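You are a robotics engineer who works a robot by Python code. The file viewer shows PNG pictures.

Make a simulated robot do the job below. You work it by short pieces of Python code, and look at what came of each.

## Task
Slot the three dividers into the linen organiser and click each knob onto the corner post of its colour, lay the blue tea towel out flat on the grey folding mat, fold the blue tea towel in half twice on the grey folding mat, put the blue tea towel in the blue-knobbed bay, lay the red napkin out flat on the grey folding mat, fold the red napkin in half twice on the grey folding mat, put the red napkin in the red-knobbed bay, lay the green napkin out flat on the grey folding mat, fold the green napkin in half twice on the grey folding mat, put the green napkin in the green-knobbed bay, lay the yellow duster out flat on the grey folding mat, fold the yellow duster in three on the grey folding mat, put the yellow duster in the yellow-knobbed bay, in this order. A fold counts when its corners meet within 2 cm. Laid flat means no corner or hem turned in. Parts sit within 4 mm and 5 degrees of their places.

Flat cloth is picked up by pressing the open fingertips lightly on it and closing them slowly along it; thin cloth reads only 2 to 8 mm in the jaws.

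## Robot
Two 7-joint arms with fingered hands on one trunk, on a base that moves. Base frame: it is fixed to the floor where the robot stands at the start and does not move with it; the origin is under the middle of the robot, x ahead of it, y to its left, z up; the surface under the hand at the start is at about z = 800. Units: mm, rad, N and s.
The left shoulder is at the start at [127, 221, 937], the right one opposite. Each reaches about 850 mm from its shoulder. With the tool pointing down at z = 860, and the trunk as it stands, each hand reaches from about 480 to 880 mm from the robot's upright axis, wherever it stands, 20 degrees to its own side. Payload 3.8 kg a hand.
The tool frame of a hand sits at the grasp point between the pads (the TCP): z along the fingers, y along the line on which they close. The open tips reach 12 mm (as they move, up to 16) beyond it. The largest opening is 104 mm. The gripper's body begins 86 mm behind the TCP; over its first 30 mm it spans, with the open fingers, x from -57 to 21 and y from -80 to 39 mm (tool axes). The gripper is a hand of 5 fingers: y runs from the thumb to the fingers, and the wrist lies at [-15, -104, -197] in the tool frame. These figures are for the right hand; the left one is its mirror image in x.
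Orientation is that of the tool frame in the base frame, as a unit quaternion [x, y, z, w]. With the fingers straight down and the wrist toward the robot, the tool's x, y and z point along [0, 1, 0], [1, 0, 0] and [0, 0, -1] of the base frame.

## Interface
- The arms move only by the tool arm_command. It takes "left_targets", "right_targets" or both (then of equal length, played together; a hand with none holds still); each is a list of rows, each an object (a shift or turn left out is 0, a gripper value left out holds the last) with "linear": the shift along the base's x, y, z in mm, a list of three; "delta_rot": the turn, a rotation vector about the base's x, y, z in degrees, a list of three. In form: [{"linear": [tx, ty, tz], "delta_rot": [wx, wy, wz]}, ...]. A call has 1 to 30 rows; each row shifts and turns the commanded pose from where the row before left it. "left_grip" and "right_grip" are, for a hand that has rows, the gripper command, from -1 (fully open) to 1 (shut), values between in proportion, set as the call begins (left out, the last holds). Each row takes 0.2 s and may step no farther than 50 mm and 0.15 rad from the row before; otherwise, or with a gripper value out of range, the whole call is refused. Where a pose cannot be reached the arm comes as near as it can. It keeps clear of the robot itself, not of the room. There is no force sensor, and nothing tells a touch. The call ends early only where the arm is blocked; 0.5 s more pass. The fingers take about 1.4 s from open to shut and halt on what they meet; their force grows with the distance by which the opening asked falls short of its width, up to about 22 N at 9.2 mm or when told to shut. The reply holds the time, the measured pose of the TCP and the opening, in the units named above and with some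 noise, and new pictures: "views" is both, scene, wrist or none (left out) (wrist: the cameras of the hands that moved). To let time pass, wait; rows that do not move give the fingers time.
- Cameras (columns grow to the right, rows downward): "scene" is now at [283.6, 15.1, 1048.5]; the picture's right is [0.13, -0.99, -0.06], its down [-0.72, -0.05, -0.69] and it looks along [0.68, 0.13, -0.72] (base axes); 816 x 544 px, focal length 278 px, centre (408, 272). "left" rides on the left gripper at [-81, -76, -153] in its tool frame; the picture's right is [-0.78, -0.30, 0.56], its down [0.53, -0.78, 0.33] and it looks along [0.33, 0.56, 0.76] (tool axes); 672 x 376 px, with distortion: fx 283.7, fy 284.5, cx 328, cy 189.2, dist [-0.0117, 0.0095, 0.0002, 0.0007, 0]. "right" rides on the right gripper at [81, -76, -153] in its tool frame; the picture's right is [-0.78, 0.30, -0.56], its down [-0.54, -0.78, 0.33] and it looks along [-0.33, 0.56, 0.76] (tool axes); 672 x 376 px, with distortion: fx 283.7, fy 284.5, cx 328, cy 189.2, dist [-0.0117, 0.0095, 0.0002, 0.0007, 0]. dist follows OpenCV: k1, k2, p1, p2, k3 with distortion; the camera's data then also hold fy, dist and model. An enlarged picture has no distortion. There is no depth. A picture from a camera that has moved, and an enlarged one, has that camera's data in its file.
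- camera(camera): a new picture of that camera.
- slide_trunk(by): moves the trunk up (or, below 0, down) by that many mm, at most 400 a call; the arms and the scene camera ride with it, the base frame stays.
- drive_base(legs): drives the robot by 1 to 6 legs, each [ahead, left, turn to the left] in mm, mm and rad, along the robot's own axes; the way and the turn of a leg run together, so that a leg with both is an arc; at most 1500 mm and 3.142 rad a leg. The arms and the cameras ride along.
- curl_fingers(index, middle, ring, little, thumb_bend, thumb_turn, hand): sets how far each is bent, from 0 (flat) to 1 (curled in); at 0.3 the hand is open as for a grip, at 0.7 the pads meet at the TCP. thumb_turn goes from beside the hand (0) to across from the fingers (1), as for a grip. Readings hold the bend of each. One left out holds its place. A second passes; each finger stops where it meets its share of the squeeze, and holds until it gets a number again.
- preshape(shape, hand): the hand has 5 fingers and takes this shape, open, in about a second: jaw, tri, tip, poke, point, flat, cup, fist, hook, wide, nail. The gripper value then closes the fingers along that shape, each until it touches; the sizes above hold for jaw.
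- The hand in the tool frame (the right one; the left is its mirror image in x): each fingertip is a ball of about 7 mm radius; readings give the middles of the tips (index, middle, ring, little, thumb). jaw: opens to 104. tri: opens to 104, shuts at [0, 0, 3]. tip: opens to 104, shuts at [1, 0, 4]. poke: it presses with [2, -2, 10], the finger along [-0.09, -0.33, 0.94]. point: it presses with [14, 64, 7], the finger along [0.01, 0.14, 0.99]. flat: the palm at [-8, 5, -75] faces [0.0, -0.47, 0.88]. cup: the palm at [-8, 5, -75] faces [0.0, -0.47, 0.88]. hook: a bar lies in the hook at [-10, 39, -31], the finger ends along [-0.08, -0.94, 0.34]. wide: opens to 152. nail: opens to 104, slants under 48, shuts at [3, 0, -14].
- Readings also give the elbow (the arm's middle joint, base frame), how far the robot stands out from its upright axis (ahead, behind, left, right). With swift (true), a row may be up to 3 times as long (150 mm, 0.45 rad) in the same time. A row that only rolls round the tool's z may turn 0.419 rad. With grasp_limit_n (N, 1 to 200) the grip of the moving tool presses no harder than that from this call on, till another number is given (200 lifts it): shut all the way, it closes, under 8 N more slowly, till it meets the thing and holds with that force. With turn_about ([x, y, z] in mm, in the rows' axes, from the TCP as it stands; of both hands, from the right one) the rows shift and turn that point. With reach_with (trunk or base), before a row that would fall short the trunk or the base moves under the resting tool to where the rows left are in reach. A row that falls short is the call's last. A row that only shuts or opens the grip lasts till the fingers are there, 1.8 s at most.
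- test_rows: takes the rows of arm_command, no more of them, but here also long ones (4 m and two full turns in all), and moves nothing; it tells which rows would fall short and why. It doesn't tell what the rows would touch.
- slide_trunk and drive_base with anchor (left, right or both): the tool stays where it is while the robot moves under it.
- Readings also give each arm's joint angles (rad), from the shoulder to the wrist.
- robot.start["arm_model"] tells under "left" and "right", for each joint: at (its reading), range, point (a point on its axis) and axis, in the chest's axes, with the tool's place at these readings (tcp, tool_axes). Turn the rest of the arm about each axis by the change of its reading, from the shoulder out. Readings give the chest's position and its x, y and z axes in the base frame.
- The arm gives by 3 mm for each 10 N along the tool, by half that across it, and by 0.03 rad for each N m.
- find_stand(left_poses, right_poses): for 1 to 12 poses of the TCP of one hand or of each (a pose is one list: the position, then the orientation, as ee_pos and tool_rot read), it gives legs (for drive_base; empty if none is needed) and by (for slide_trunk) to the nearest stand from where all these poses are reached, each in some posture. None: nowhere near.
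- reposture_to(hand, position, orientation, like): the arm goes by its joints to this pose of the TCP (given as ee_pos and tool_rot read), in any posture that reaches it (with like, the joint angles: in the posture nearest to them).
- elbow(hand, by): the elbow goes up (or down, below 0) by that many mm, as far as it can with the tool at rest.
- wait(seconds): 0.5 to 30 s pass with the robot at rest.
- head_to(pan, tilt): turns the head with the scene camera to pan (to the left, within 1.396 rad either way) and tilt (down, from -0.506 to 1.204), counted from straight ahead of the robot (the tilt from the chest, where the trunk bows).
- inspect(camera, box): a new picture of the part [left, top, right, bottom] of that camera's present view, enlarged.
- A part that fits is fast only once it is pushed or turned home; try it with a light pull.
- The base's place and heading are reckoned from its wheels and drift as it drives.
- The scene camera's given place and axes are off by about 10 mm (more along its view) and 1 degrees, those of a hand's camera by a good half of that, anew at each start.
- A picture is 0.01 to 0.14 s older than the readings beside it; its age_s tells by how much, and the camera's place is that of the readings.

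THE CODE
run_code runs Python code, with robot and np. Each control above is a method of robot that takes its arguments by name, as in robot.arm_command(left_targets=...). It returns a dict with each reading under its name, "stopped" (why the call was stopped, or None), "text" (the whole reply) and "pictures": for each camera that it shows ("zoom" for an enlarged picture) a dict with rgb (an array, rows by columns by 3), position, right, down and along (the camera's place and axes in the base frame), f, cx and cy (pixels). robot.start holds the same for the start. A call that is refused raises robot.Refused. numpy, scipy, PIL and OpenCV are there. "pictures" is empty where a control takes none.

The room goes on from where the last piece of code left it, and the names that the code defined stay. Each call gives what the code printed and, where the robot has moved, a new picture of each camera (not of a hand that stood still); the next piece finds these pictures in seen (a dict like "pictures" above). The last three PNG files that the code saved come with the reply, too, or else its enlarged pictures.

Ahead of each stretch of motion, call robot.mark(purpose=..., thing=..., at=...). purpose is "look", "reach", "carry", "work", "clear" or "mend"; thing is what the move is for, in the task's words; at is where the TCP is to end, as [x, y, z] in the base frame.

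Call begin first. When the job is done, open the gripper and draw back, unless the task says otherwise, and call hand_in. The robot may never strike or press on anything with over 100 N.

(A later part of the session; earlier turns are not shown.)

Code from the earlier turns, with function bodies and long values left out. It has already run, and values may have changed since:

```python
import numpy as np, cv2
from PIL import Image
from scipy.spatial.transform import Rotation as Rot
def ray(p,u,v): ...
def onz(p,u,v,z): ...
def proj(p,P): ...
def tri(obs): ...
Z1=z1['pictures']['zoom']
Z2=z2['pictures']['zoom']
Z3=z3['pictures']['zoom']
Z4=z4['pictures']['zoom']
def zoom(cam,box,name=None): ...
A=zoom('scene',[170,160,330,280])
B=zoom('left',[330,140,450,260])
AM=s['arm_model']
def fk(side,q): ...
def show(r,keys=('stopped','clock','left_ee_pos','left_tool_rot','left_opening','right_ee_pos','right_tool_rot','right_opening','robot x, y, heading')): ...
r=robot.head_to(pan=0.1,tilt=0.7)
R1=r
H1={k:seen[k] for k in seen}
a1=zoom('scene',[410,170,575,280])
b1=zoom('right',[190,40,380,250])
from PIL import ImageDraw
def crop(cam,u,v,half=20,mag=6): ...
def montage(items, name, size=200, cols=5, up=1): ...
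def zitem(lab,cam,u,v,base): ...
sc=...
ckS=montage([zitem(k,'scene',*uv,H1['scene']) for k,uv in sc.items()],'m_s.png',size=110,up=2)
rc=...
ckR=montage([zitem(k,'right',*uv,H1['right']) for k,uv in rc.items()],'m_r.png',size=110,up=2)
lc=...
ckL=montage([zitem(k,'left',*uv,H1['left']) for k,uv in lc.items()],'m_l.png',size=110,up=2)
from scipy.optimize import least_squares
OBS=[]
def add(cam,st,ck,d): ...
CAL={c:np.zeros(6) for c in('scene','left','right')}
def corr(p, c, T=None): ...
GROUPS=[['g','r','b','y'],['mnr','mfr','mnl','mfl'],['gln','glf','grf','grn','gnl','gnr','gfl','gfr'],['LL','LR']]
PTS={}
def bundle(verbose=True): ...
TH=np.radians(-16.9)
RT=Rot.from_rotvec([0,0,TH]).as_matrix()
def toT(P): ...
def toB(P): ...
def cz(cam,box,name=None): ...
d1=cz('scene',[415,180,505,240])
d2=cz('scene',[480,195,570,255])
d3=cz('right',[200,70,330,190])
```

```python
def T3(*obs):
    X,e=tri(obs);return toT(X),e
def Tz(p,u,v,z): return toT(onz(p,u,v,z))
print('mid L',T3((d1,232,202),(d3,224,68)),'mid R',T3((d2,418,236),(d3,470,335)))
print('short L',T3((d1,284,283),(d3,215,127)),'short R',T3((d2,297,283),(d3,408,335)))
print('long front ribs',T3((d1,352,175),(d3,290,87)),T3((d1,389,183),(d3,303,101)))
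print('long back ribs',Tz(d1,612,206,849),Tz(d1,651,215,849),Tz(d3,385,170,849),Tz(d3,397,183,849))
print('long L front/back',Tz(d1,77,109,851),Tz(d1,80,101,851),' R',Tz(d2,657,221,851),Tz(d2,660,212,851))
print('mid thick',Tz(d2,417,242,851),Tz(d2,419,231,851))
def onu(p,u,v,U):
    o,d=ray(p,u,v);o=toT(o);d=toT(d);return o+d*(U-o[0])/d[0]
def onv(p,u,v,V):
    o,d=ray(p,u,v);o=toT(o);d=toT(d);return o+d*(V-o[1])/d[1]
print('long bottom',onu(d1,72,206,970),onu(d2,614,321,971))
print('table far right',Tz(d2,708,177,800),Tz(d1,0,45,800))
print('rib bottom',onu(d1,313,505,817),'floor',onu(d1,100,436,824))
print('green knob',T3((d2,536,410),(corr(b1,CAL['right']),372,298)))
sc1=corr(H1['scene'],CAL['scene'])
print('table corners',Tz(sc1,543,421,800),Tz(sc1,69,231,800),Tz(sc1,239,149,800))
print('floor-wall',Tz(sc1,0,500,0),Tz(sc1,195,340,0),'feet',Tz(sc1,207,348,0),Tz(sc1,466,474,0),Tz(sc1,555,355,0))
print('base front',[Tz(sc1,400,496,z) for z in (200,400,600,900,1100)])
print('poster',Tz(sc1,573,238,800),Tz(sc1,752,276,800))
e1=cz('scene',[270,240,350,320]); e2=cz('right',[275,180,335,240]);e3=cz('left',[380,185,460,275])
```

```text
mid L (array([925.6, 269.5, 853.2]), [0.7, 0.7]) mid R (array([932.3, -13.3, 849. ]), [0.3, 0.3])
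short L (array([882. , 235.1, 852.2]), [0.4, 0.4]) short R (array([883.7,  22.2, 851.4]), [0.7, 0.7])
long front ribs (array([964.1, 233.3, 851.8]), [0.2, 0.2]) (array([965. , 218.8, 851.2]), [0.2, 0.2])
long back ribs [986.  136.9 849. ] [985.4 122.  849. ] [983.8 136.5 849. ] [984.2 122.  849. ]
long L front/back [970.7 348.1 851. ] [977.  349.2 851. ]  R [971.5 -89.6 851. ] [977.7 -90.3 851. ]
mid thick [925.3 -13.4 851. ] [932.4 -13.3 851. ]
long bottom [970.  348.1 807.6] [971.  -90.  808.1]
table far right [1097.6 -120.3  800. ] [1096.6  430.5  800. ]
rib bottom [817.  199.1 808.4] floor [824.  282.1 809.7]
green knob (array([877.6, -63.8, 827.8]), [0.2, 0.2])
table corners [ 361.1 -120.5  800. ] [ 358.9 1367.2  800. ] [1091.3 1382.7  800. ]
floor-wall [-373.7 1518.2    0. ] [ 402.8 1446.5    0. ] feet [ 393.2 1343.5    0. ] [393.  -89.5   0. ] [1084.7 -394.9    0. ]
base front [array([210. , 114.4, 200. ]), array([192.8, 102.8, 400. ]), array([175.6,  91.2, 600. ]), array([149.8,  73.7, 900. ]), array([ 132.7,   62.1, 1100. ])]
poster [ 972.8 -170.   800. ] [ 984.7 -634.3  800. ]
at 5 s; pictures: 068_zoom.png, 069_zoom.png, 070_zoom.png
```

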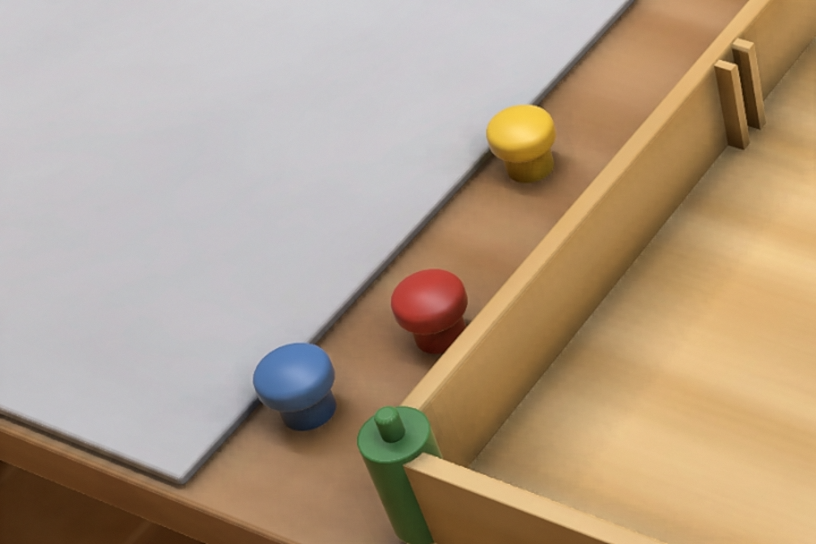

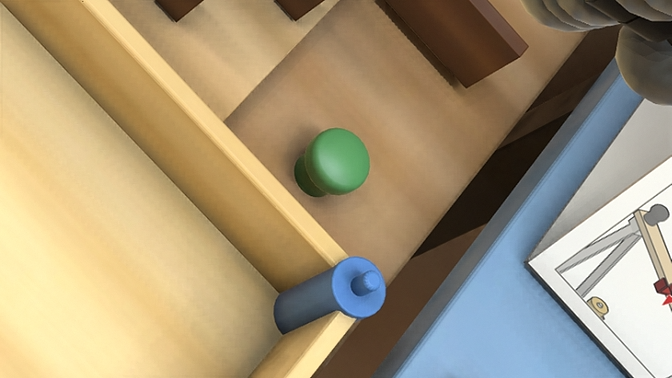

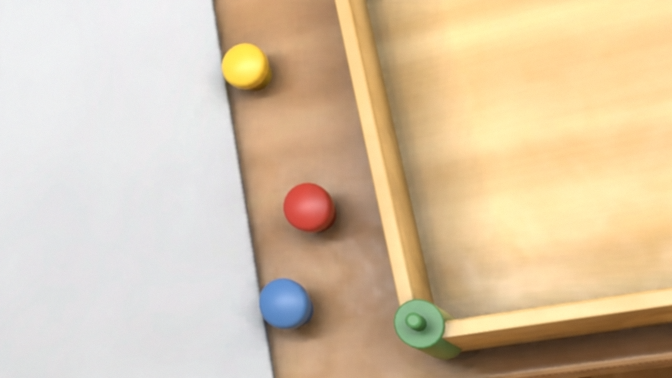

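```python
f1=cz('scene',[300,400,520,544]);f2=cz('left',[520,290,672,376])
print(toT(tri([(e1,294,373),(e3,284,303)])[0]),toT(tri([(e1,429,297),(e3,308,207)])[0]),toT(tri([(e1,520,129),(e3,245,66)])[0]))
```

```text
[414.7 488.7 820.3] [465.3 465.4 820.9] [558.5 487.5 822. ]
at 5 s; pictures: 071_zoom.png, 072_zoom.png
```

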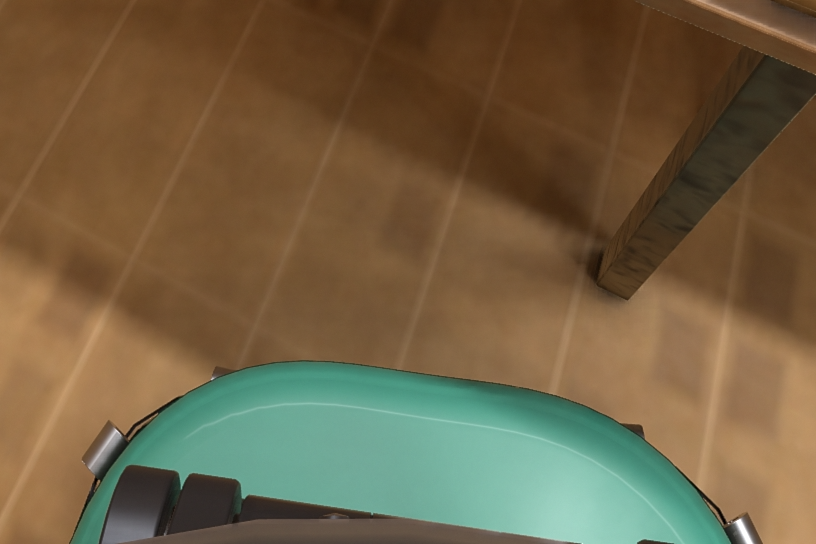

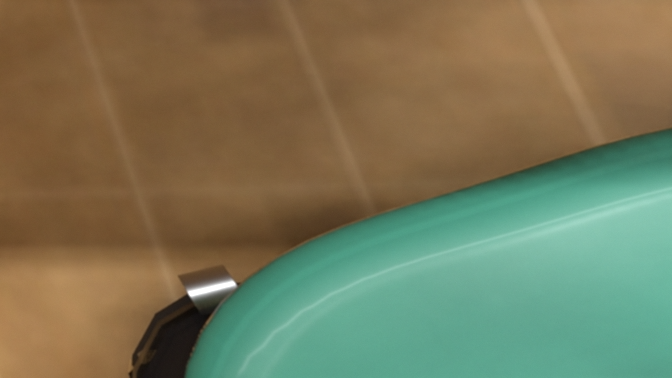

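```python
RNG={k:np.array(AM[k]['range']) for k in AM}
def Rdown(yaw_deg,lean=0,roll=0):
    # tool pointing down; yaw=0: tool y along +x of the frame. lean>0: fingers point forward (along tool y); roll about tool y
    R0=np.array([[0,1,0],[1,0,0],[0,0,-1.]])
    return Rot.from_euler('z',yaw_deg,degrees=True).as_matrix()@Rot.from_euler('y',-lean,degrees=True).as_matrix()@Rot.from_euler('x',roll,degrees=True).as_matrix()@R0
def ik(side,p,R,q0,margin=0.03,it=60):
    lo=RNG[side][:,0]+margin;hi=RNG[side][:,1]-margin
    def f(q):
        pp,RR,_,_=fk(side,q);return np.concatenate([(pp-p),200*Rot.from_matrix(RR@R.T).as_rotvec(),0.3*(q-q0)])
    def J(q):
        pp,RR,pts,ax=fk(side,q)
        return np.vstack([np.cross(ax,pp-pts).T,200*ax.T,0.3*np.eye(7)])
    so=least_squares(f,np.clip(q0,lo+1e-4,hi-1e-4),jac=J,bounds=(lo,hi),max_nfev=it)
    return so.x,np.linalg.norm(so.fun[:6])
def chest(x,z,pitch): return np.array([x,0,z]),Rot.from_euler('y',pitch).as_matrix()
CH={0:chest(90,953,.428),250:chest(-11,1229,.066)}
Q0={k:np.array(r[k+'_joint angles']) for k in('left','right')}
def reach(side,rel,R,h,q0=None):
    c,M=CH[h];return ik(side,M.T@(np.array(rel,float)-c),M.T@R,Q0[side] if q0 is None else q0)
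for h in CH:
  for yaw in(0,45,90):
    print('h',h,'yaw',yaw)
    for y in(-360,-220,-100,50,150):
        ok=[x for x in range(200,950,30) if reach('right',[x,y,835],Rdown(yaw),h)[1]<1]
        print('   y',y,(ok[0],ok[-1],len(ok)) if ok else None)
```

```text
h 0 yaw 0
   y -360 (440, 770, 12)
   y -220 (470, 830, 13)
   y -100 (470, 830, 13)
   y 50 (200, 770, 20)
   y 150 (200, 710, 18)
h 0 yaw 45
   y -360 None
   y -220 None
   y -100 (440, 590, 6)
   y 50 (350, 680, 12)
   y 150 (200, 680, 17)
h 0 yaw 90
   y -360 None
   y -220 None
   y -100 None
   y 50 (290, 320, 2)
   y 150 (200, 380, 7)
h 250 yaw 0
   y -360 (230, 680, 16)
   y -220 (380, 710, 12)
   y -100 (290, 710, 15)
   y 50 (200, 650, 16)
   y 150 (200, 590, 14)
h 250 yaw 45
   y -360 (200, 380, 7)
   y -220 (260, 440, 7)
   y -100 (260, 530, 10)
   y 50 (260, 590, 12)
   y 150 (200, 560, 13)
h 250 yaw 90
   y -360 (200, 290, 4)
   y -220 None
   y -100 None
   y 50 (200, 350, 6)
   y 150 (200, 320, 5)
at 5 s; pictures: none, as the robot has not moved
```

```python
def fkb(side,Q):
    m=AM[side];N=len(Q);R=np.tile(np.eye(3),(N,1,1));t=np.zeros((N,3));pts=np.zeros((N,7,3));axs=np.zeros((N,7,3))
    for i in range(7):
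        a=np.array(m['axis'][i]);a=a/np.linalg.norm(a);p=np.array(m['point'][i])
        pts[:,i]=R@p+t;axs[:,i]=R@a
        K=np.array([[0,-a[2],a[1]],[a[2],0,-a[0]],[-a[1],a[0],0]]);d=Q[:,i]-m['at'][i]
        Ri=np.eye(3)+np.sin(d)[:,None,None]*K+(1-np.cos(d))[:,None,None]*(K@K)
        t=t+np.einsum('nij,nj->ni',R,p-Ri@p);R=R@Ri
    return R@np.array(m['tcp'])+t,R@np.array(m['tool_axes']).T,pts,axs
def ikb(side,P,R,Q,it=60,margin=0.02):
    lo=RNG[side][:,0]+margin;hi=RNG[side][:,1]-margin;Q=np.clip(np.array(Q,float),lo,hi);N=len(Q)
    P=np.broadcast_to(P,(N,3));R=np.broadcast_to(R,(N,3,3))
    for k in range(it):
        p,RR,pts,ax=fkb(side,Q)
        e=np.concatenate([P-p,250*Rot.from_matrix(R@RR.transpose(0,2,1)).as_rotvec()],1)
        J=np.concatenate([np.cross(ax,p[:,None]-pts),250*ax],2).transpose(0,2,1)
        for _ in range(2):
            dq=np.einsum('nji,nj->ni',J,np.linalg.solve(J@J.transpose(0,2,1)+100*np.eye(6),e[...,None])[...,0])
            blk=((Q<=lo+1e-6)&(dq<0))|((Q>=hi-1e-6)&(dq>0))
            J=J*(~blk)[:,None,:]
        dq=np.einsum('nji,nj->ni',J,np.linalg.solve(J@J.transpose(0,2,1)+100*np.eye(6),e[...,None])[...,0])
        dq*=np.minimum(1,0.3/np.maximum(np.abs(dq).max(1),1e-9))[:,None]
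        Q=np.clip(Q+dq,lo,hi)
    return Q,np.linalg.norm(e,axis=1),pts
def rmap(side,h,R,z,q0,xs=range(200,951,50),ys=range(300,-601,-75)):
    c,M=CH[h];G=np.array([[x,y,z] for y in ys for x in xs],float)
    Q,e,pts=ikb(side,(G-c)@M,M.T@R,np.tile(q0,(len(G),1)))
    el=(pts[:,3]@M.T+c)[:,2]
    return [''.join('#' if a else '.' for a in row) for row in ((e<1)&(el>880)).reshape(len(ys),len(xs))]
np.set_printoptions(precision=2)
for side,ys in(('right',range(300,-601,-75)),('left',range(600,-301,-75))):
  for h in CH:
    yaws=(-135,-90,-45,0,45,90,135)
    ms=[rmap(side,h,Rdown(y),835,Q0[side],ys=ys) for y in yaws]
    print(side,h,'x 200..950; yaws',yaws)
    for i,y in enumerate(ys): print('%5d '%y+' '.join(m[i] for m in ms))
```

```text
right 0 x 200..950; yaws (-135, -90, -45, 0, 45, 90, 135)
  300 ................ ................ ................ ................ ..######........ ####............ ................
  225 ................ ................ ................ ..#######....... ##########...... ####............ ................
  150 .###............ ................ ..#######....... ###########..... ##########...... ####............ ................
   75 ######.......... ########........ ###########..... ############.... ..########...... .###............ ................
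    0 ########........ ##########...... ############.... ...##########... ....######...... ................ ................
  -75 ########........ ###########..... ...#########.... .....########... .....####....... ................ ................
 -150 .########....... ..#########..... .....########... ......#######... .....###........ ................ ................
 -225 ..#######....... ....#######..... .....########... ......#######... ................ ................ ................
 -300 .....#####...... .....#######.... .....########... .....########... ................ ................ ................
 -375 ......####...... ......######.... .....########... ....########.... ................ ................ #..#............
 -450 .......###...... ...##.#####..... ....#########... .....#####...... ................ ................ ######..........
 -525 #......##....... ..#########..... ..##########.... ................ .....#.......... .......#........ ######..........
 -600 ####..###....... .#########...... ..#########..... ................ ....###......... .....#.......... #####...........
right 250 x 200..950; yaws (-135, -90, -45, 0, 45, 90, 135)
  300 ................ ................ ................ ................ #####........... ##.............. ................
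  225 ................ ................ ................ ######.......... ########........ ###............. ................
  150 ##.............. ................ .#####.......... #########....... ########........ ###............. ##..............
   75 #####........... ######.......... ########........ ##########...... ########........ #####........... #...............
    0 ######.......... #######......... #########....... ##########...... ..######........ ###............. ................
  -75 #######......... ########........ ##########...... .##########..... .#######........ #............... ................
 -150 #######......... #########....... .#########...... ...########..... ..#####......... ................ ................
 -225 ########........ #########....... ..#########..... ....#######..... .####........... ................ ................
 -300 ########........ .########....... ..#########..... ....#######..... ####............ .##............. ................
 -375 ########........ .########....... ..########...... ##########...... #####........... ####............ ................
 -450 #######......... #########....... ..########...... ########........ ######.......... #####........... ................
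 -525 #######......... #########....... ##########...... ###............. #####........... ###............. ................
 -600 ######.......... ########........ #########....... ####............ ####............ ##.............. ................
left 0 x 200..950; yaws (-135, -90, -45, 0, 45, 90, 135)
  600 ####............ ######.......... ########........ .##########..... ..#########..... .#########...... #####.###.......
  525 #####........... ########........ ##########...... ..##########.... ..##########.... ..#########..... ###....##.......
  450 #####.#......... #########....... .##########..... ..##########.... ....#########... ...########..... .#.....###......
  375 ####.###........ ##########...... ..##########.... ....#########... .....########... ......######.... ......####......
  300 .########....... ..#####.##...... ....########.... .....########... .....########... .....#######.... ......####......
  225 ..#..####....... ...###...##..... .....###..##.... ......#######... .....########... ....#######..... .......##.......
  150 .......###...... ...#.....##..... .....#....###... ......#######... .....########... ....#######..... .......##.......
   75 .......###...... .........##..... ..........###... .....########... ...#########.... ....#######..... ................
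    0 .......##....... .........##..... .........###.... ...##########... .###########.... ....######...... ................
  -75 ......###....... ........##...... ..####.#####.... ############.... .##########..... ....####........ ................
 -150 .....###........ ##.....###...... ###########..... ###########..... ..#######....... ................ ................
 -225 ...####......... #########....... ##########...... ..#######....... ................ ................ ................
 -300 ####............ #######......... ..######........ ................ ................ ................ ................
left 250 x 200..950; yaws (-135, -90, -45, 0, 45, 90, 135)
  600 ###............. ####............ ######.......... ########........ #########....... ########........ ######..........
  525 #####........... #####........... #######......... #########....... ##########...... #########....... #######.........
  450 ######.......... #######......... ########........ ##########...... ##########...... #########....... .######.........
  375 ######.......... #######......... #########....... ###########..... ..########...... .########....... ....####........
  300 #######......... ########........ ##########...... ..#########..... ..#########..... .########....... ......##........
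  225 #######......... ########........ .#########...... ..#########..... ..#########..... ..#######....... ......##........
  150 #######......... #########....... ..########...... ..#########..... .#########...... ....#####....... ................
   75 #######......... #########....... .#########...... .##########..... .#########...... ....####........ ......#.........
    0 #######......... ########........ ##########...... ##########...... .########....... ....###......... ................
  -75 ######.......... ########........ #########....... ##########...... .#######........ ....##.......... ................
 -150 ######.......... #######......... #########....... #########....... .#####.......... ................ ................
 -225 ####............ ######.......... ########........ ######.......... ................ ................ ................
 -300 #............... #####........... #####........... ................ ................ ................ ................
at 5 s; pictures: none, as the robot has not moved
```

```python
print('wheels',[onz(f1,85,455,z) for z in (80,150)],onz(f1,750,520,100),'base front',onz(f1,400,367,250))
CH[125]=chest(40,1091,.25)
def relpose(st,P,R):
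    Rz=Rot.from_euler('z',st[2],degrees=True).as_matrix()
    return Rz.T@(np.array(P,float)-[st[0],st[1],0]),Rz.T@R
def chk(side,st,h,poses,q0=None):
    c,M=CH[h];PP=[];RR=[]
    for P,R in poses:
        p,Rr=relpose(st,P,R);PP.append(M.T@(p-c));RR.append(M.T@Rr)
    Q,e,pts=ikb(side,np.array(PP),np.array(RR),np.tile(Q0[side] if q0 is None else q0,(len(PP),1)))
    return e,Q,(pts[:,3]@M.T+c)
print(Rdown(0,0,20),Rdown(0,0,-20))
for h in(0,125):
 for hd in(0,-10,-20):
  for roll in(0,-15,-25):
    poses=[([974,170,838],Rdown(0,0,roll)),([974,170,900],Rdown(0,0,roll)),([567,192,900],Rdown(90,0,roll)),([567,192,838],Rdown(90,0,roll))]
    e,Q,el=chk('left',(135,230,hd),h,poses);print(h,hd,roll,e.round(),el[:,2].round())
```

```text
wheels [array([154.3 , 307.83,  80.  ]), array([152.38, 291.7 , 150.  ])] [ 173.34 -295.29  100.  ] base front [231.15  22.46 250.  ]
[[ 0.    1.    0.  ]
 [ 0.94  0.    0.34]
 [ 0.34  0.   -0.94]] [[ 0.    1.    0.  ]
 [ 0.94  0.   -0.34]
 [-0.34  0.   -0.94]]
0 0 0 [49. 55.  0.  0.] [ 959.  984. 1145. 1125.]
0 0 -15 [30. 41. 17. 25.] [ 953.  979. 1165. 1159.]
0 0 -25 [21. 31. 47. 58.] [ 947.  973. 1165. 1157.]
0 -10 0 [ 6. 20.  0.  0.] [ 975.  995. 1162. 1162.]
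0 -10 -15 [ 0.  0. 40. 46.] [ 942.  995. 1168. 1165.]
0 -10 -25 [ 0.  0. 69. 78.] [ 918.  960. 1168. 1164.]
0 -20 0 [ 0.  0. 22. 21.] [ 933.  973. 1159. 1160.]
0 -20 -15 [ 0.  0. 64. 69.] [ 908.  944. 1160. 1162.]
0 -20 -25 [  0.   0.  92. 101.] [ 890.  924. 1160. 1163.]
125 0 0 [93. 90.  0.  0.] [1051. 1079. 1199. 1188.]
125 0 -15 [87. 80.  3. 58.] [1046. 1075. 1286. 1103.]
125 0 -25 [86. 74. 35. 85.] [1040. 1069. 1310. 1089.]
125 -10 0 [49. 47.  0.  0.] [1059. 1072. 1257. 1242.]
125 -10 -15 [37. 33.  0. 81.] [1056. 1063. 1309. 1109.]
125 -10 -25 [ 31.  25.  33. 108.] [1052. 1059. 1310. 1088.]
125 -20 0 [7. 4. 0. 0.] [1067. 1094. 1297. 1273.]
125 -20 -15 [  0.   0.  14. 101.] [1026. 1051. 1324. 1106.]
125 -20 -25 [  0.   0.  49. 126.] [1008. 1031. 1317. 1063.]
at 5 s; pictures: none, as the robot has not moved
```

```python
OT=np.zeros(3)
def toT(P): return (np.array(P)-OT)@RT
def toB(P): return np.array(P)@RT.T+OT
LM={k:toT(v) for k,v in PTS.items()}
ST={}
def upd(r):
    for k,v in r.items():
        if k not in('pictures','text'): ST[k]=v
    if r.get('stopped'): print('STOPPED:',r['stopped'])
    return r
upd(R1)
def stand():
    x,y,h=ST['robot x, y, heading'];p=toT([x,y,0]);return np.array([p[0],p[1],np.degrees(h-TH)])
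def leg_to(u,v,hd):
    x,y,h=ST['robot x, y, heading'];d=toB([u,v,0])[:2]-[x,y];dt=np.radians(hd)+TH-h
    d=np.array([[np.cos(h),np.sin(h)],[-np.sin(h),np.cos(h)]])@d
    if abs(dt)>1e-3:
        V=np.array([[np.sin(dt),-(1-np.cos(dt))],[1-np.cos(dt),np.sin(dt)]])/dt;d=np.linalg.solve(V,d)
    return [float(d[0]),float(d[1]),float(dt)]
robot.mark(purpose='reach',thing='long divider',at=toB([974,170,838]).tolist())
L=leg_to(125,200,-17);print(L)
r=upd(robot.drive_base(legs=[L]));print(stand(),r['stands out'])
r=upd(robot.slide_trunk(by=-125));print(r['text'])
```

```text
[128.47787159271633, 201.9323338388103, -0.5926666164260778]
[129.28 202.63 -17.82] [613.0, 388.0, 531.0, 469.0]
clock: 9.9
left_ee_pos: [688.7, 137.1, 1209.3]
left_tool_rot: [0.886, 0.464, 0.001, 0.002]
left_opening: 103.5
left_shape: jaw
left_bend: [0.3, 0.3, 0.3, 0.3, 0.3, 0.97]
left_fingertips: [[-6.8, 58.2, 3.5], [11.4, 59.2, 4.9], [28.0, 60.0, -0.3], [42.5, 57.1, -19.0], [-0.7, -58.8, 2.1]]
left_joint angles: [2.0, 1.066, -0.794, 1.911, 1.506, -2.012, 0.75]
left_elbow: [628.6, 413.8, 1151.6]
right_ee_pos: [525.9, -286.5, 1160.8]
right_tool_rot: [0.886, 0.464, 0.001, 0.002]
right_opening: 103.6
right_shape: jaw
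right_bend: [0.3, 0.3, 0.3, 0.3, 0.3, 0.97]
right_fingertips: [[5.8, 57.3, 2.5], [-11.1, 58.8, 3.3], [-27.8, 58.7, 0.3], [-42.9, 57.2, -18.8], [0.6, -58.5, 1.9]]
right_joint angles: [1.981, 0.757, -1.038, 1.721, -1.859, 1.824, -2.302]
right_elbow: [190.2, -338.5, 1159.3]
trunk travel left (down, up): [-176.0, 281.0]
robot x, y, heading: [182.4, 156.3, -0.606]
stands out: [611.0, 388.0, 544.0, 481.0]
chest position: [205.1, 141.9, 1103.0]
chest axes: [[0.8058, -0.5574, -0.1998], [0.5689, 0.8224, -0.0001], [0.1644, -0.1136, 0.9798]]
head pan, tilt: [0.098, 0.7]
at 10 s; pictures: scene, right, left
```

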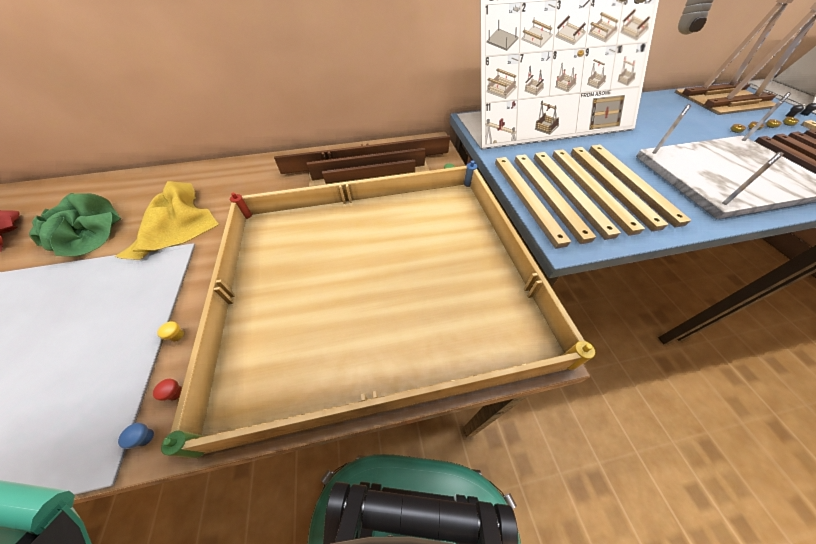

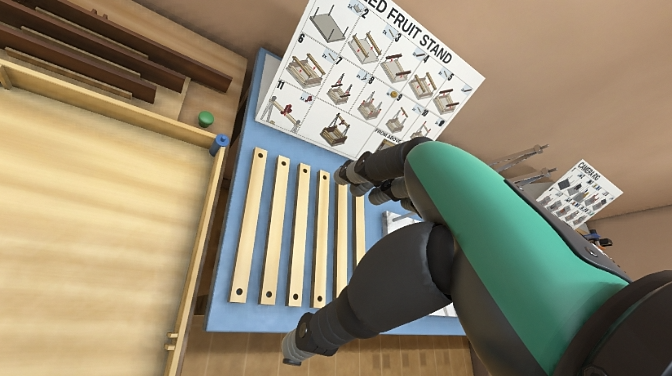

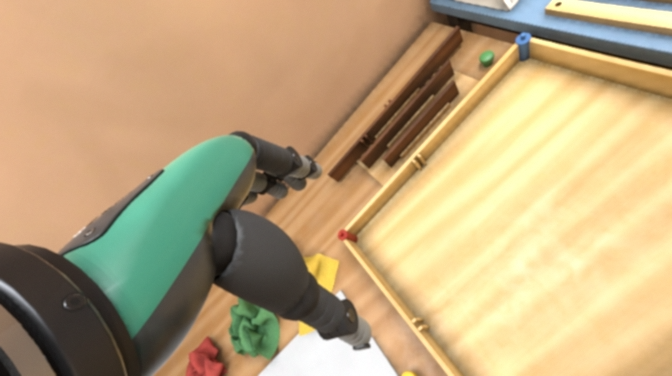

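```python
CH[125]=chest(27,1103,.201)
def snap(cam): return corr(robot.camera(camera=cam)['pictures'][cam],CAL[cam])
def lmitems(cam,names,base=None):
    base=base or snap(cam);out=[]
    for n in names:
        P=toB(LM[n] if isinstance(n,str) else n[1]);u,v=proj(base,P)[0]
        p=crop(cam,u,v);out.append((n if isinstance(n,str) else n[0],p,proj(corr(p,CAL[cam]),P)[0]))
    return out
for k in('gl','gr','gn','gf'):
    a=[n for n in LM if n.startswith(k) and len(n)==3];LM[k]=(LM[a[0]]+LM[a[1]])/2
ckS=montage(lmitems('scene',['g','r','b','y','mnr','mfr','gl','gr','gn','gf','LL','LR']),'m_s.png',size=170,cols=6,up=1)
ckR=montage(lmitems('right',['b','gr','LR']),'m_r.png',size=170,up=1)
ckL=montage(lmitems('left',['r','b','gl','gf','LL','LR']),'m_l.png',size=170,cols=6,up=1)
```

```text
at 10 s; pictures: m_s.png, m_r.png, m_l.png
```

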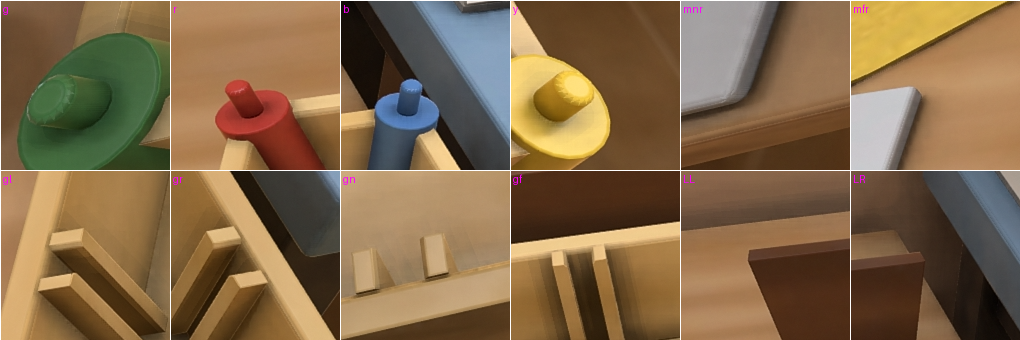

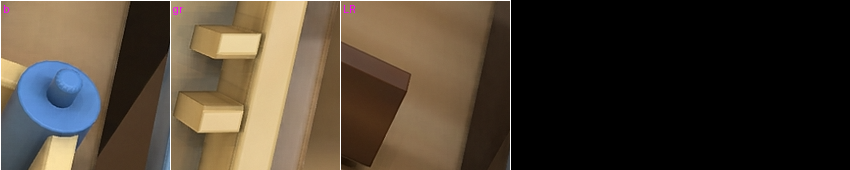

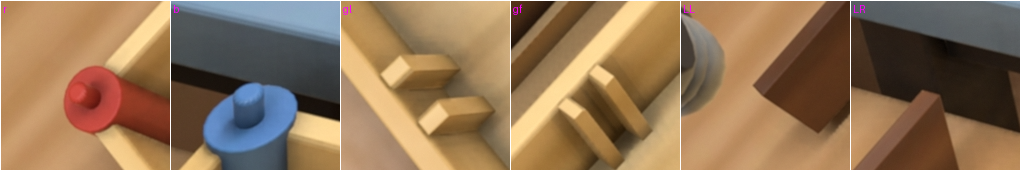

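```python
add('scene',1,ckS,dict(g=(47,101),r=(237,86),b=(412,84),y=(574,87),mnr=(737,99),mfr=(915,88),gln=(58,283),glf=(68,238),grf=(223,236),grn=(247,279),gnl=(365,270),gnr=(434,255),gfl=(559,258),gfr=(599,253),LL=(749,253),LR=(922,257)))
add('right',1,ckR,dict(b=(68,79),grf=(239,44),grn=(220,119),LR=(409,82)))
add('left',1,ckL,dict(r=(80,93),b=(250,91),glf=(396,73),gln=(433,119),gfl=(569,109),gfr=(600,75),LL=(757,91),LR=(931,93)))
T=bundle()
def fit_table():
    global RT,OT,TH,LM
    a=PTS['r']+PTS['b']-PTS['g']-PTS['y'];b=PTS['g']+PTS['r']-PTS['y']-PTS['b']
    TH=(np.arctan2(a[1],a[0])+np.arctan2(b[1],b[0])-np.pi/2)/2
    RT=Rot.from_rotvec([0,0,TH]).as_matrix();OT=np.zeros(3)
    LM={k:toT(v) for k,v in PTS.items()}
    for k in('gl','gr','gn','gf'):
        a=[n for n in LM if n.startswith(k) and len(n)==3];LM[k]=(LM[a[0]]+LM[a[1]])/2
def use_stand(t):
    # true = Rz*odo + t  ->  odo = Rz^T (true - t)
    global RT,OT,TH
    TH=TH-t[2]/1000;Rz=Rot.from_rotvec([0,0,t[2]/1000]).as_matrix();RT=Rz.T@RT;OT=-Rz.T@np.array([t[0],t[1],0])
fit_table();use_stand(T[1])
for k,v in LM.items():print(k,v)
print(stand())
```

```text
rms 0.47470990756636533
{'scene': array([ -4.59,  -3.45,  -5.38, -25.64,   3.1 ,  -9.1 ]), 'left': array([ 0.1 , -1.9 , -4.58, -1.23, -3.03, -9.72]), 'right': array([ 1.28, -4.06,  2.81, -5.25, 10.44,  8.89])} {1: array([-1.07, -2.92, -0.4 ]), 0: None}
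sd [3.29 2.91 2.75 1.09 1.75 2.37 3.07 3.01 2.81 2.14 2.13 2.57 3.16 3.22 2.9  2.78 1.92 2.72]
  big ('left', 0, 'r') [ 1.41 -2.35]
  big ('left', 1, 'b') [-1.05  1.74]
LL [976.77 350.72 852.65]
LR [976.99 -88.97 852.7 ]
b [830.66 -96.01 866.26]
g [389.72 415.04 866.22]
gfl [827.02 201.92 852.07]
gfr [827.1  187.23 852.07]
glf [617.58 411.02 852.12]
gln [602.9  410.87 852.09]
gnl [393.95 201.72 852.05]
gnr [394.01 187.49 852.03]
grf [520.66 -92.51 852.02]
grn [506.08 -92.37 852.02]
mfl [ 771.52 1382.69  804.5 ]
mfr [769.23 510.68 804.5 ]
mnl [ 371.5  1383.28  804.5 ]
mnr [370.15 509.78 804.51]
r [830.46 414.92 866.18]
y [389.85 -95.85 866.18]
gl [610.24 410.95 852.11]
gr [513.37 -92.44 852.02]
gn [393.98 194.6  852.04]
gf [827.06 194.57 852.07]
[128.73 199.59 -17.77]
at 10 s; pictures: none, as the robot has not moved
```

```python
from scipy.interpolate import PchipInterpolator
def meas(side):
    return np.array(ST[side+'_ee_pos'],float),Rot.from_quat(ST[side+'_tool_rot']).as_matrix()
def measT(side):
    p,R=meas(side);return toT(p),RT.T@R
CMD={}
def sync(*sides):
    for sd in sides or ('left','right'): CMD[sd]=meas(sd)
sync()
def cmdT(side): return toT(CMD[side][0]),RT.T@CMD[side][1]
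def ypr(R):
    M=R@np.array([[0,1,0],[1,0,0],[0,0,-1.]]).T;a=Rot.from_matrix(M).as_euler('ZYX',degrees=True);return np.array([a[0],-a[1],a[2]])
def where(*sides):
    for sd in sides or ('left','right'):
        p,R=measT(sd);print(sd,'T',p.round(1),'ypr',ypr(R).round(1),'cmd',cmdT(sd)[0].round(1),'open',ST[sd+'_opening'],'elbow',toT(ST[sd+'_elbow']).round(),'q',ST[sd+'_joint angles'])
def dense(side,wps,start=None,blend=40):
    # wps: list of (P,R) in table axes; corners are rounded
    p,R=start or cmdT(side);Ps=[p];Rs=[R]
    for w in wps:
        Ps.append(Ps[-1] if w[0] is None else np.array(w[0],float));Rs.append(Rs[-1] if w[1] is None else w[1])
    Ps=np.array(Ps);n=len(Ps)-1;out=[]
    ss=np.linspace(0,n,60*n+1)
    def lin(s):
        i=min(int(s),n-1);f=s-i
        return Ps[i]+f*(Ps[i+1]-Ps[i]),Rot.from_rotvec(f*Rot.from_matrix(Rs[i+1]@Rs[i].T).as_rotvec()).as_matrix()@Rs[i]
    L=np.linalg.norm(np.diff(Ps,axis=0),axis=1)+1e-6
    for s_ in ss:
        P,R=lin(s_);k=int(round(s_))
        if 0<k<n and blend>0:
            b=min(blend,.45*L[k-1],.45*L[k]);a0=b/L[k-1];a1=b/L[k]
            if -a0<s_-k<a1 and b>1:
                t=.5+.5*((s_-k)/a0 if s_<k else (s_-k)/a1);A_=lin(k-a0)[0];B_=lin(k+a1)[0]
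                P=(1-t)**2*A_+2*t*(1-t)*Ps[k]+t*t*B_
        out.append((P,R))
    return out
def plan(paths,step=45,rstep=.13,blend=40,ease=True,start=None):
    # paths: {side:[(P,R),...]} with equally many waypoints; returns {side:[(P,R) per row]}
    D={sd:dense(sd,w,(start or {}).get(sd),blend) for sd,w in paths.items()}
    c=0
    for sd,d in D.items():
        P=np.array([a for a,b in d]);R=Rot.from_matrix([b for a,b in d])
        c=np.maximum(c,np.maximum(np.linalg.norm(np.diff(P,axis=0),axis=1)/step,(R[1:]*R[:-1].inv()).magnitude()/rstep))
    c=np.concatenate([[0],np.cumsum(c+1e-9)]);tot=c[-1]
    n=max(1,int(np.ceil(tot+(1.0 if ease and tot>2 else 0))));w=np.ones(n)
    if ease and tot>2: w[0]=.55;w[-1]=.45
    t=np.cumsum(w)/w.sum()*tot;idx=np.interp(t,c,np.arange(len(c)));out={}
    for sd,d in D.items():
        o=[]
        for x in idx:
            i=min(int(x),len(d)-2);f=x-i
            o.append((d[i][0]+f*(d[i+1][0]-d[i][0]),Rot.from_rotvec(f*Rot.from_matrix(d[i+1][1]@d[i][1].T).as_rotvec()).as_matrix()@d[i][1]))
        out[sd]=o
    return out
def torows(side,poses):
    p,R=CMD[side];rows=[]
    for P,Rr in poses:
        P=toB(P);Rr=RT@Rr
        rows.append({'linear':(P-p).round(3).tolist(),'delta_rot':np.degrees(Rot.from_matrix(Rr@R.T).as_rotvec()).round(4).tolist()});p,R=P,Rr
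    return rows
def gval(o): return float(np.clip(1-o/52,-1,1))
def play(pl,grip=None,**kw):
    n=len(next(iter(pl.values())));r=None
    for i in range(0,n,30):
        a=dict(kw)
        for sd,po in pl.items():
            a[sd+'_targets']=torows(sd,po[i:i+30])
            if grip and sd in grip: a[sd+'_grip']=gval(grip[sd])
        r=upd(robot.arm_command(**a))
        for sd,po in pl.items():
            P,R=po[i:i+30][-1];CMD[sd]=(toB(P),RT@R)
        bad=[k for k in r if 'short' in k]
        if r.get('stopped') or bad:
            print('!!',r['text']);sync(*pl.keys());raise RuntimeError('move ended short')
    return r
def go(side,wps,grip=None,step=45,rstep=.13,blend=40,**kw):
    return play(plan({side:wps},step,rstep,blend),None if grip is None else {side:grip},**kw)
def go2(wl,wr,gl=None,gr=None,step=45,rstep=.13,blend=40,**kw):
    g={}
    if gl is not None:g['left']=gl
    if gr is not None:g['right']=gr
    return play(plan({'left':wl,'right':wr},step,rstep,blend),g,**kw)
def grip(g,**kw):
    return play({sd:[cmdT(sd)] for sd in g},g,**kw)
def test(paths):
    a={}
    for sd,w in paths.items():
        p,R=cmdT(sd);po=[]
        for P,Rr in w:
            p=p if P is None else np.array(P,float);R=R if Rr is None else Rr;po.append((p,R))
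        a[sd+'_targets']=torows(sd,po)
    r=robot.test_rows(**a);print('\n'.join(l for l in r['text'].split('\n') if 'fingertips' not in l));return r
def mark(purpose,thing,at): robot.mark(purpose=purpose,thing=thing,at=[float(x) for x in toB(at)])
where()
test({'left':[([977,170,920],Rdown(0)),([977,170,838],None),([977,170,920],None),([569,194.6,920],Rdown(90)),([569,194.6,838],None)]});
```

```text
left T [ 618.6  328.9 1209.3] ypr [-17.8   0.3  -0. ] cmd [ 618.6  328.9 1209.3] open 103.5 elbow [ 480.  576. 1152.] q [2.0, 1.066, -0.794, 1.911, 1.506, -2.012, 0.75]
right T [ 586.4 -123.8 1160.8] ypr [-17.8   0.3  -0. ] cmd [ 586.4 -123.8 1160.8] open 103.6 elbow [ 280. -271. 1159.] q [1.981, 0.757, -1.038, 1.721, -1.859, 1.824, -2.302]
left hand would fall short: row 1, 2, 3 (row 1: the arm is stretched; short by 31.0 mm and 0.017 rad; another posture of the arm reaches the last pose; with reach_with the robot looks for a place from which the rows are in reach)
at 10 s; pictures: scene
```

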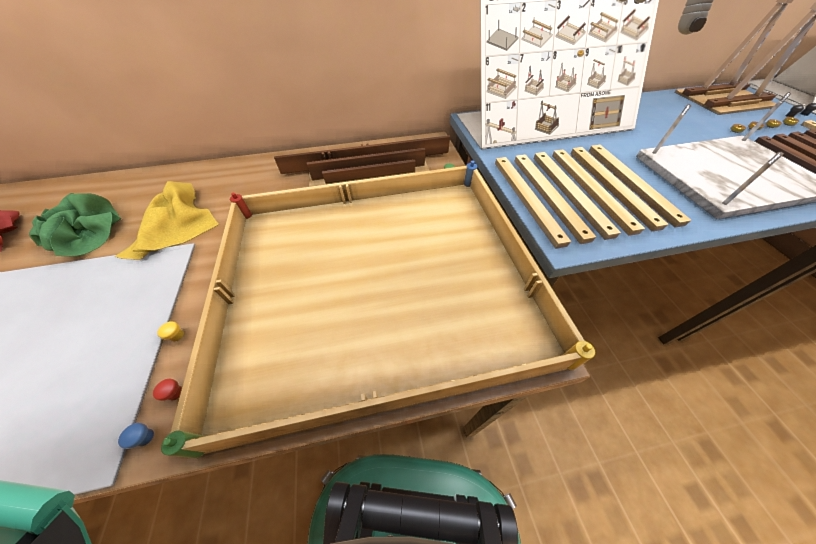

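```python
def chest_at(h):
    hs=[0,125,250];return chest(*[np.polyval(np.polyfit(hs,a,2),h) for a in([90,27,-11],[953,1103,1229],[.428,.201,.066])])
for h in range(-50,251,5): CH[h]=chest_at(h)
st=stand()
for h in(0,25,50,75,125):
  for roll in(0,-8):
    poses=[([977,160,838],Rdown(0,0,roll)),([977,160,900],Rdown(0,0,roll)),([579,194,900],Rdown(90,0,roll)),([579,194,838],Rdown(90,0,roll))]
    e,Q,el=chk('left',st,h,poses,np.array(ST['left_joint angles']));print(h,roll,e.round(),el[:,2].round(),Q[0],Q[3])
```

```text
0 0 [ 0.  0.  9. 10.] [ 948.  988. 1154. 1156.] [ 1.99  0.33 -1.12  0.76  0.83 -1.36  0.66] [ 2.95  0.34 -2.24  1.96  2.31 -1.77  2.98]
0 -8 [ 0.  0. 31. 36.] [ 936.  974. 1154. 1157.] [ 1.94  0.41 -1.06  0.85  0.89 -1.31  0.71] [ 2.95  0.32 -2.23  1.96  2.24 -1.77  2.98]
25 0 [0. 0. 0. 0.] [ 974. 1013. 1194. 1197.] [ 1.91  0.28 -1.14  0.64  0.83 -1.26  0.64] [ 2.92  0.24 -2.35  1.97  2.32 -1.62  2.98]
25 -8 [ 0.  0. 20. 22.] [ 961.  997. 1201. 1204.] [ 1.86  0.37 -1.08  0.75  0.89 -1.22  0.68] [ 2.95  0.18 -2.38  1.97  2.3  -1.58  2.98]
50 0 [0. 1. 0. 0.] [1002. 1047. 1219. 1221.] [ 1.85  0.19 -1.15  0.45  0.84 -1.15  0.59] [ 2.81  0.18 -2.41  1.94  2.3  -1.54  2.97]
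50 -8 [0. 0. 9. 6.] [ 988. 1023. 1245. 1245.] [ 1.8   0.31 -1.1   0.62  0.9  -1.13  0.64] [ 2.95  0.02 -2.5   2.    2.37 -1.39  2.98]
75 0 [ 6. 10.  0.  0.] [1040. 1070. 1241. 1241.] [ 1.79  0.12 -1.21  0.3   0.89 -1.04  0.55] [ 2.71  0.11 -2.47  1.9   2.29 -1.46  2.96]
75 -8 [0. 0. 0. 5.] [1021. 1062. 1284. 1266.] [ 1.76  0.19 -1.11  0.37  0.93 -1.01  0.55] [ 2.85 -0.05 -2.55  1.97  2.37 -1.3   2.98]
125 0 [35. 28.  0.  0.] [1056. 1095. 1277. 1262.] [ 1.65 -0.   -1.32  0.05  1.01 -0.87  0.49] [ 2.46  0.06 -2.52  1.8   2.21 -1.38  2.98]
125 -8 [28. 20.  1. 60.] [1054. 1093. 1316. 1104.] [ 1.64  0.04 -1.29  0.05  1.15 -0.81  0.43] [ 1.83  0.51 -1.8   1.76  1.5  -1.99  2.98]
at 10 s; pictures: none, as the robot has not moved
```

```python
mark('reach','long divider',[977,162,885])
r=upd(robot.slide_trunk(by=-100));sync();print(r['chest position'],r['chest axes'],r['trunk travel left (down, up)'],r['stands out'])
t=test({'left':[([900,200,960],Rdown(0)),([977,162,885],Rdown(0)),([977,162,836],None),([977,162,900],None)]})
if not any('short' in k for k in t):
    r=go('left',[([900,200,960],Rdown(0)),([977,162,885],Rdown(0))],grip=30,blend=80)
    where('left');print(r['left_fingertips'])
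```

```text
[245.2, 114.5, 983.3] [[0.7646, -0.5289, -0.3683], [0.5688, 0.8224, 0.0], [0.3029, -0.2095, 0.9297]] [-76.0, 381.0] [611.0, 388.0, 552.0, 486.0]
every row is in reach
left T [979.1 163.7 882.6] ypr [-0.3 -0.3 -0.4] cmd [977. 162. 885.] open 30.5 elbow [ 588.  328. 1015.] q [2.061, 0.236, -1.349, 0.501, 1.065, -1.244, 0.586]
[[-5.6, 21.7, 3.5], [10.5, 21.7, 3.9], [27.9, 23.3, -0.4], [42.1, 25.1, -12.2], [0.0, -22.6, 2.6]]
at 15 s; pictures: scene, right, left
```

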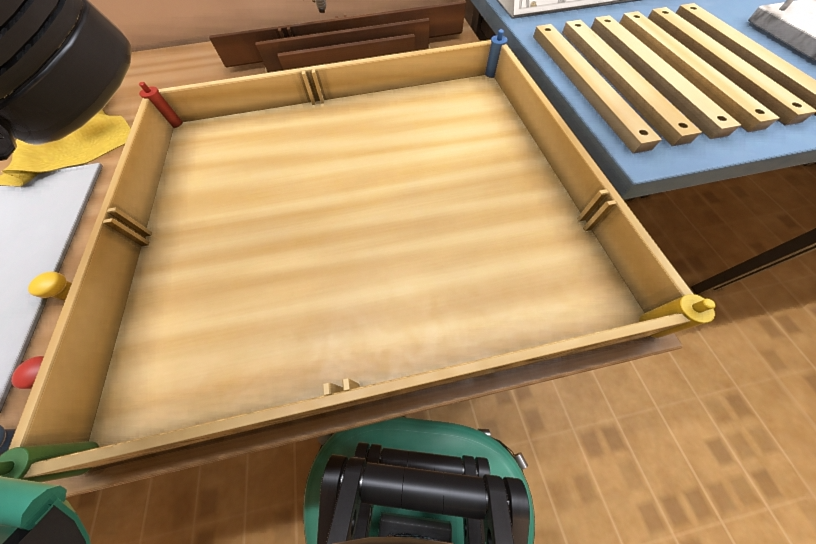

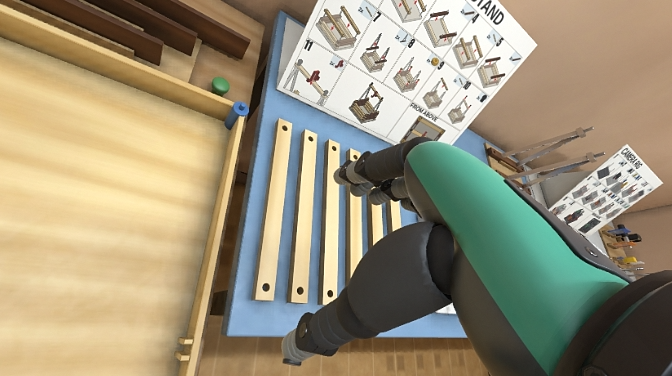

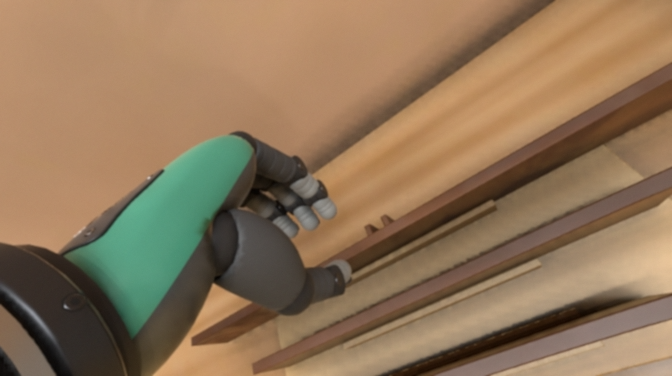

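```python
def tips(side):
    p,R=meas(side);return np.array(ST[side+'_fingertips'])@R.T+p
def overlay(p,name,lines=(),pts=(),balls=(),col=(0,255,255)):
    im=Image.fromarray(p['rgb']).convert('RGB');d=ImageDraw.Draw(im)
    for L in lines:
        L=np.array(L,float);P=np.concatenate([np.linspace(L[i],L[i+1],12) for i in range(len(L)-1)]);P=toB(P)
        P=P[(P-p['position'])@p['along']>20]
        if len(P)>1: d.line([tuple(x) for x in proj(p,P)],fill=col)
    for P in pts:
        u,v=proj(p,toB(P))[0];d.line([u-4,v,u+4,v],fill=(255,0,255));d.line([u,v-4,u,v+4],fill=(255,0,255))
    for c,rad in balls:
        w=c-p['position'];w/=np.linalg.norm(w);a=np.cross(w,[0.3,0.5,1]);a/=np.linalg.norm(a);b=np.cross(w,a)
        t=np.linspace(0,2*np.pi,30);d.line([tuple(x) for x in proj(p,c+rad*(np.outer(np.cos(t),a)+np.outer(np.sin(t),b)))],fill=(255,255,0))
    im.save(name)
p=cz('left',[250,170,430,300])
ln=[[[973.7,350,852.6],[973.7,-89,852.6]],[[980.2,350,852.6],[980.2,-89,852.6]]]
overlay(p,'o1.png',ln,balls=[(t,7) for t in tips('left')])
p2=cz('scene',[270,0,400,80]);overlay(p2,'o2.png',ln,balls=[(t,7) for t in tips('left')])
```

```text
at 15 s; pictures: o1.png, o2.png
```

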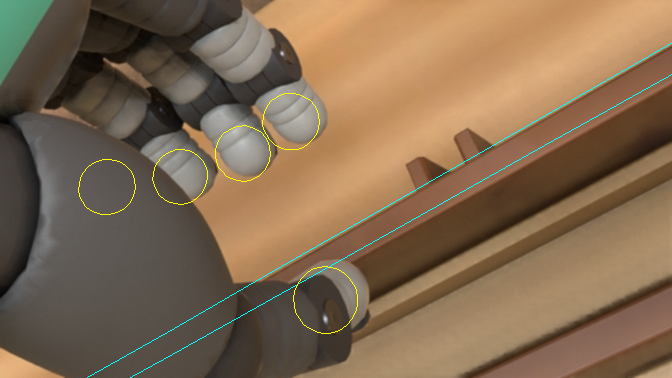

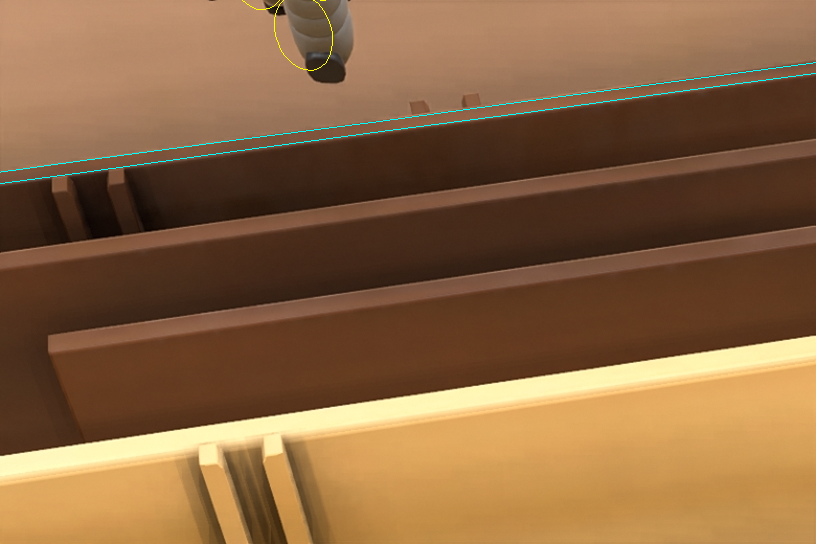

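```python
FIX=[] # (cam,pic(raw),u,v,P(odo),sigma)
def uncorr(p,c):
    M=np.stack([p['right'],p['down'],p['along']],1)@Rot.from_rotvec(c[3:]/1000).as_matrix().T
    q={a:b for a,b in p.items() if a!='rgb'};q.update(position=p['position']-M@c[:3],right=M[:,0],down=M[:,1],along=M[:,2]);return q
tp=tips('left')
for i,uv in((0,(298,118)),(1,(244,151)),(2,(185,176)),(4,(337,294))): FIX.append(('left',uncorr(p,CAL['left']),*uv,tp[i],1.2))
FIX.append(('scene',uncorr(p2,CAL['scene']),321,37,tp[4],1.0))
def bundle(verbose=True):
    names=sorted({o[2] for o in OBS});stands=sorted({o[1] for o in OBS}-{0})
    cams=['scene','left','right'];X0=[]
    for n in names:
        ob=[o for o in OBS if o[2]==n]
        X0.append(PTS[n] if n in PTS else (tri([(o[3],o[4],o[5]) for o in ob])[0] if len(ob)>1 else onz(ob[0][3],ob[0][4],ob[0][5],830)))
    x0=np.concatenate([np.concatenate([CAL[c] for c in cams]),np.zeros(3*len(stands)),np.ravel(X0)])
    def unpack(x):
        c={k:x[6*i:6*i+6] for i,k in enumerate(cams)};T={k:x[18+3*i:21+3*i] for i,k in enumerate(stands)};T[0]=None
        return c,T,dict(zip(names,x[18+3*len(stands):].reshape(-1,3)))
    def res(x,only=False):
        c,T,X=unpack(x);out=[]
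        for cam,st,n,p,u,v in OBS:
            q=corr(p,c[cam],T[st]);e=(proj(q,X[n])[0]-[u,v])/p['f']*((X[n]-q['position'])@q['along']);out+=list(e/0.7)
        for cam,p,u,v,P,sg in FIX:
            q=corr(p,c[cam]);e=(proj(q,P)[0]-[u,v])/p['f']*((P-q['position'])@q['along']);out+=list(e/(.7 if only else sg))
        if only: return np.array(out).reshape(-1,2)*.7
        for k in cams:
            f=1 if k=='scene' else .6
            out+=list(c[k]/(f*np.array([7,7,12,12,12,12])))
        for k in stands: out+=list(T[k]/np.array([20,20,20]))
        for g in GROUPS:
            z=np.array([X[n][2] for n in g if n in X]);out+=list((z-z.mean())/.3)
        return np.array(out)
    sol=least_squares(res,x0,loss='soft_l1');c,T,X=unpack(sol.x)
    CAL.update(c);PTS.update(X);e=res(sol.x,True)
    if verbose:
        print('rms',np.sqrt((e**2).mean()));print(c,T)
        for o,ee in zip(OBS,e):
            if np.linalg.norm(ee)>1.5: print('  big',o[:3],ee)
        print('tips',e[len(OBS):].round(1).tolist())
    return T
T=bundle();fit_table();use_stand(T[1])
for k in('g','r','b','y','gl','gr','gn','gf','LL','LR'):print(k,LM[k])
where('left')
```

```text
rms 0.4926454794758982
{'scene': array([ -6.65,  -4.33,  -5.66, -25.72,   2.37, -10.51]), 'left': array([ -1.46,  -1.25,  -4.63,  -2.44,  -3.96, -10.55]), 'right': array([-0.03, -6.04,  1.61, -4.83,  9.77,  7.39])} {1: array([-2.33, -2.35, -0.34]), 0: None}
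  big ('left', 0, 'r') [ 1.22 -2.39]
  big ('left', 1, 'b') [-1.22  1.6 ]
tips [[0.0, -0.1], [1.5, -0.3], [0.5, -0.7], [-0.8, 0.4], [-1.3, -0.1]]
g [389.39 416.2  867.34]
r [829.68 416.07 867.31]
b [829.96 -94.42 867.42]
y [389.53 -94.19 867.3 ]
gl [609.66 412.12 853.26]
gr [512.93 -90.84 853.18]
gn [393.61 196.04 853.2 ]
gf [826.22 195.95 853.24]
LL [975.69 351.88 853.91]
LR [975.94 -87.35 853.98]
left T [978.  162.3 882.6] ypr [-0.4 -0.3 -0.4] cmd [975.9 160.6 885. ] open 30.5 elbow [ 587.  327. 1015.] q [2.061, 0.236, -1.349, 0.501, 1.065, -1.244, 0.586]
at 15 s; pictures: none, as the robot has not moved
```

```python
sync('left')
mark('reach','long divider',[976,163,838])
r=go('left',[([976,163,838],Rdown(0))],step=22)
r=grip({'left':0})
where('left');print(r['left_fingertips'])
```

```text
left T [975.7 160.5 839. ] ypr [ 0.  -0.1  0.2] cmd [976. 163. 838.] open 0.2 elbow [593. 352. 992.] q [2.021, 0.321, -1.45, 0.67, 1.094, -1.206, 0.703]
[[-2.4, 3.7, 3.7], [10.4, 5.4, 2.7], [27.0, 4.2, 0.3], [44.4, 2.3, -11.5], [-1.2, -12.8, 1.8]]
at 18 s; pictures: scene, left
```

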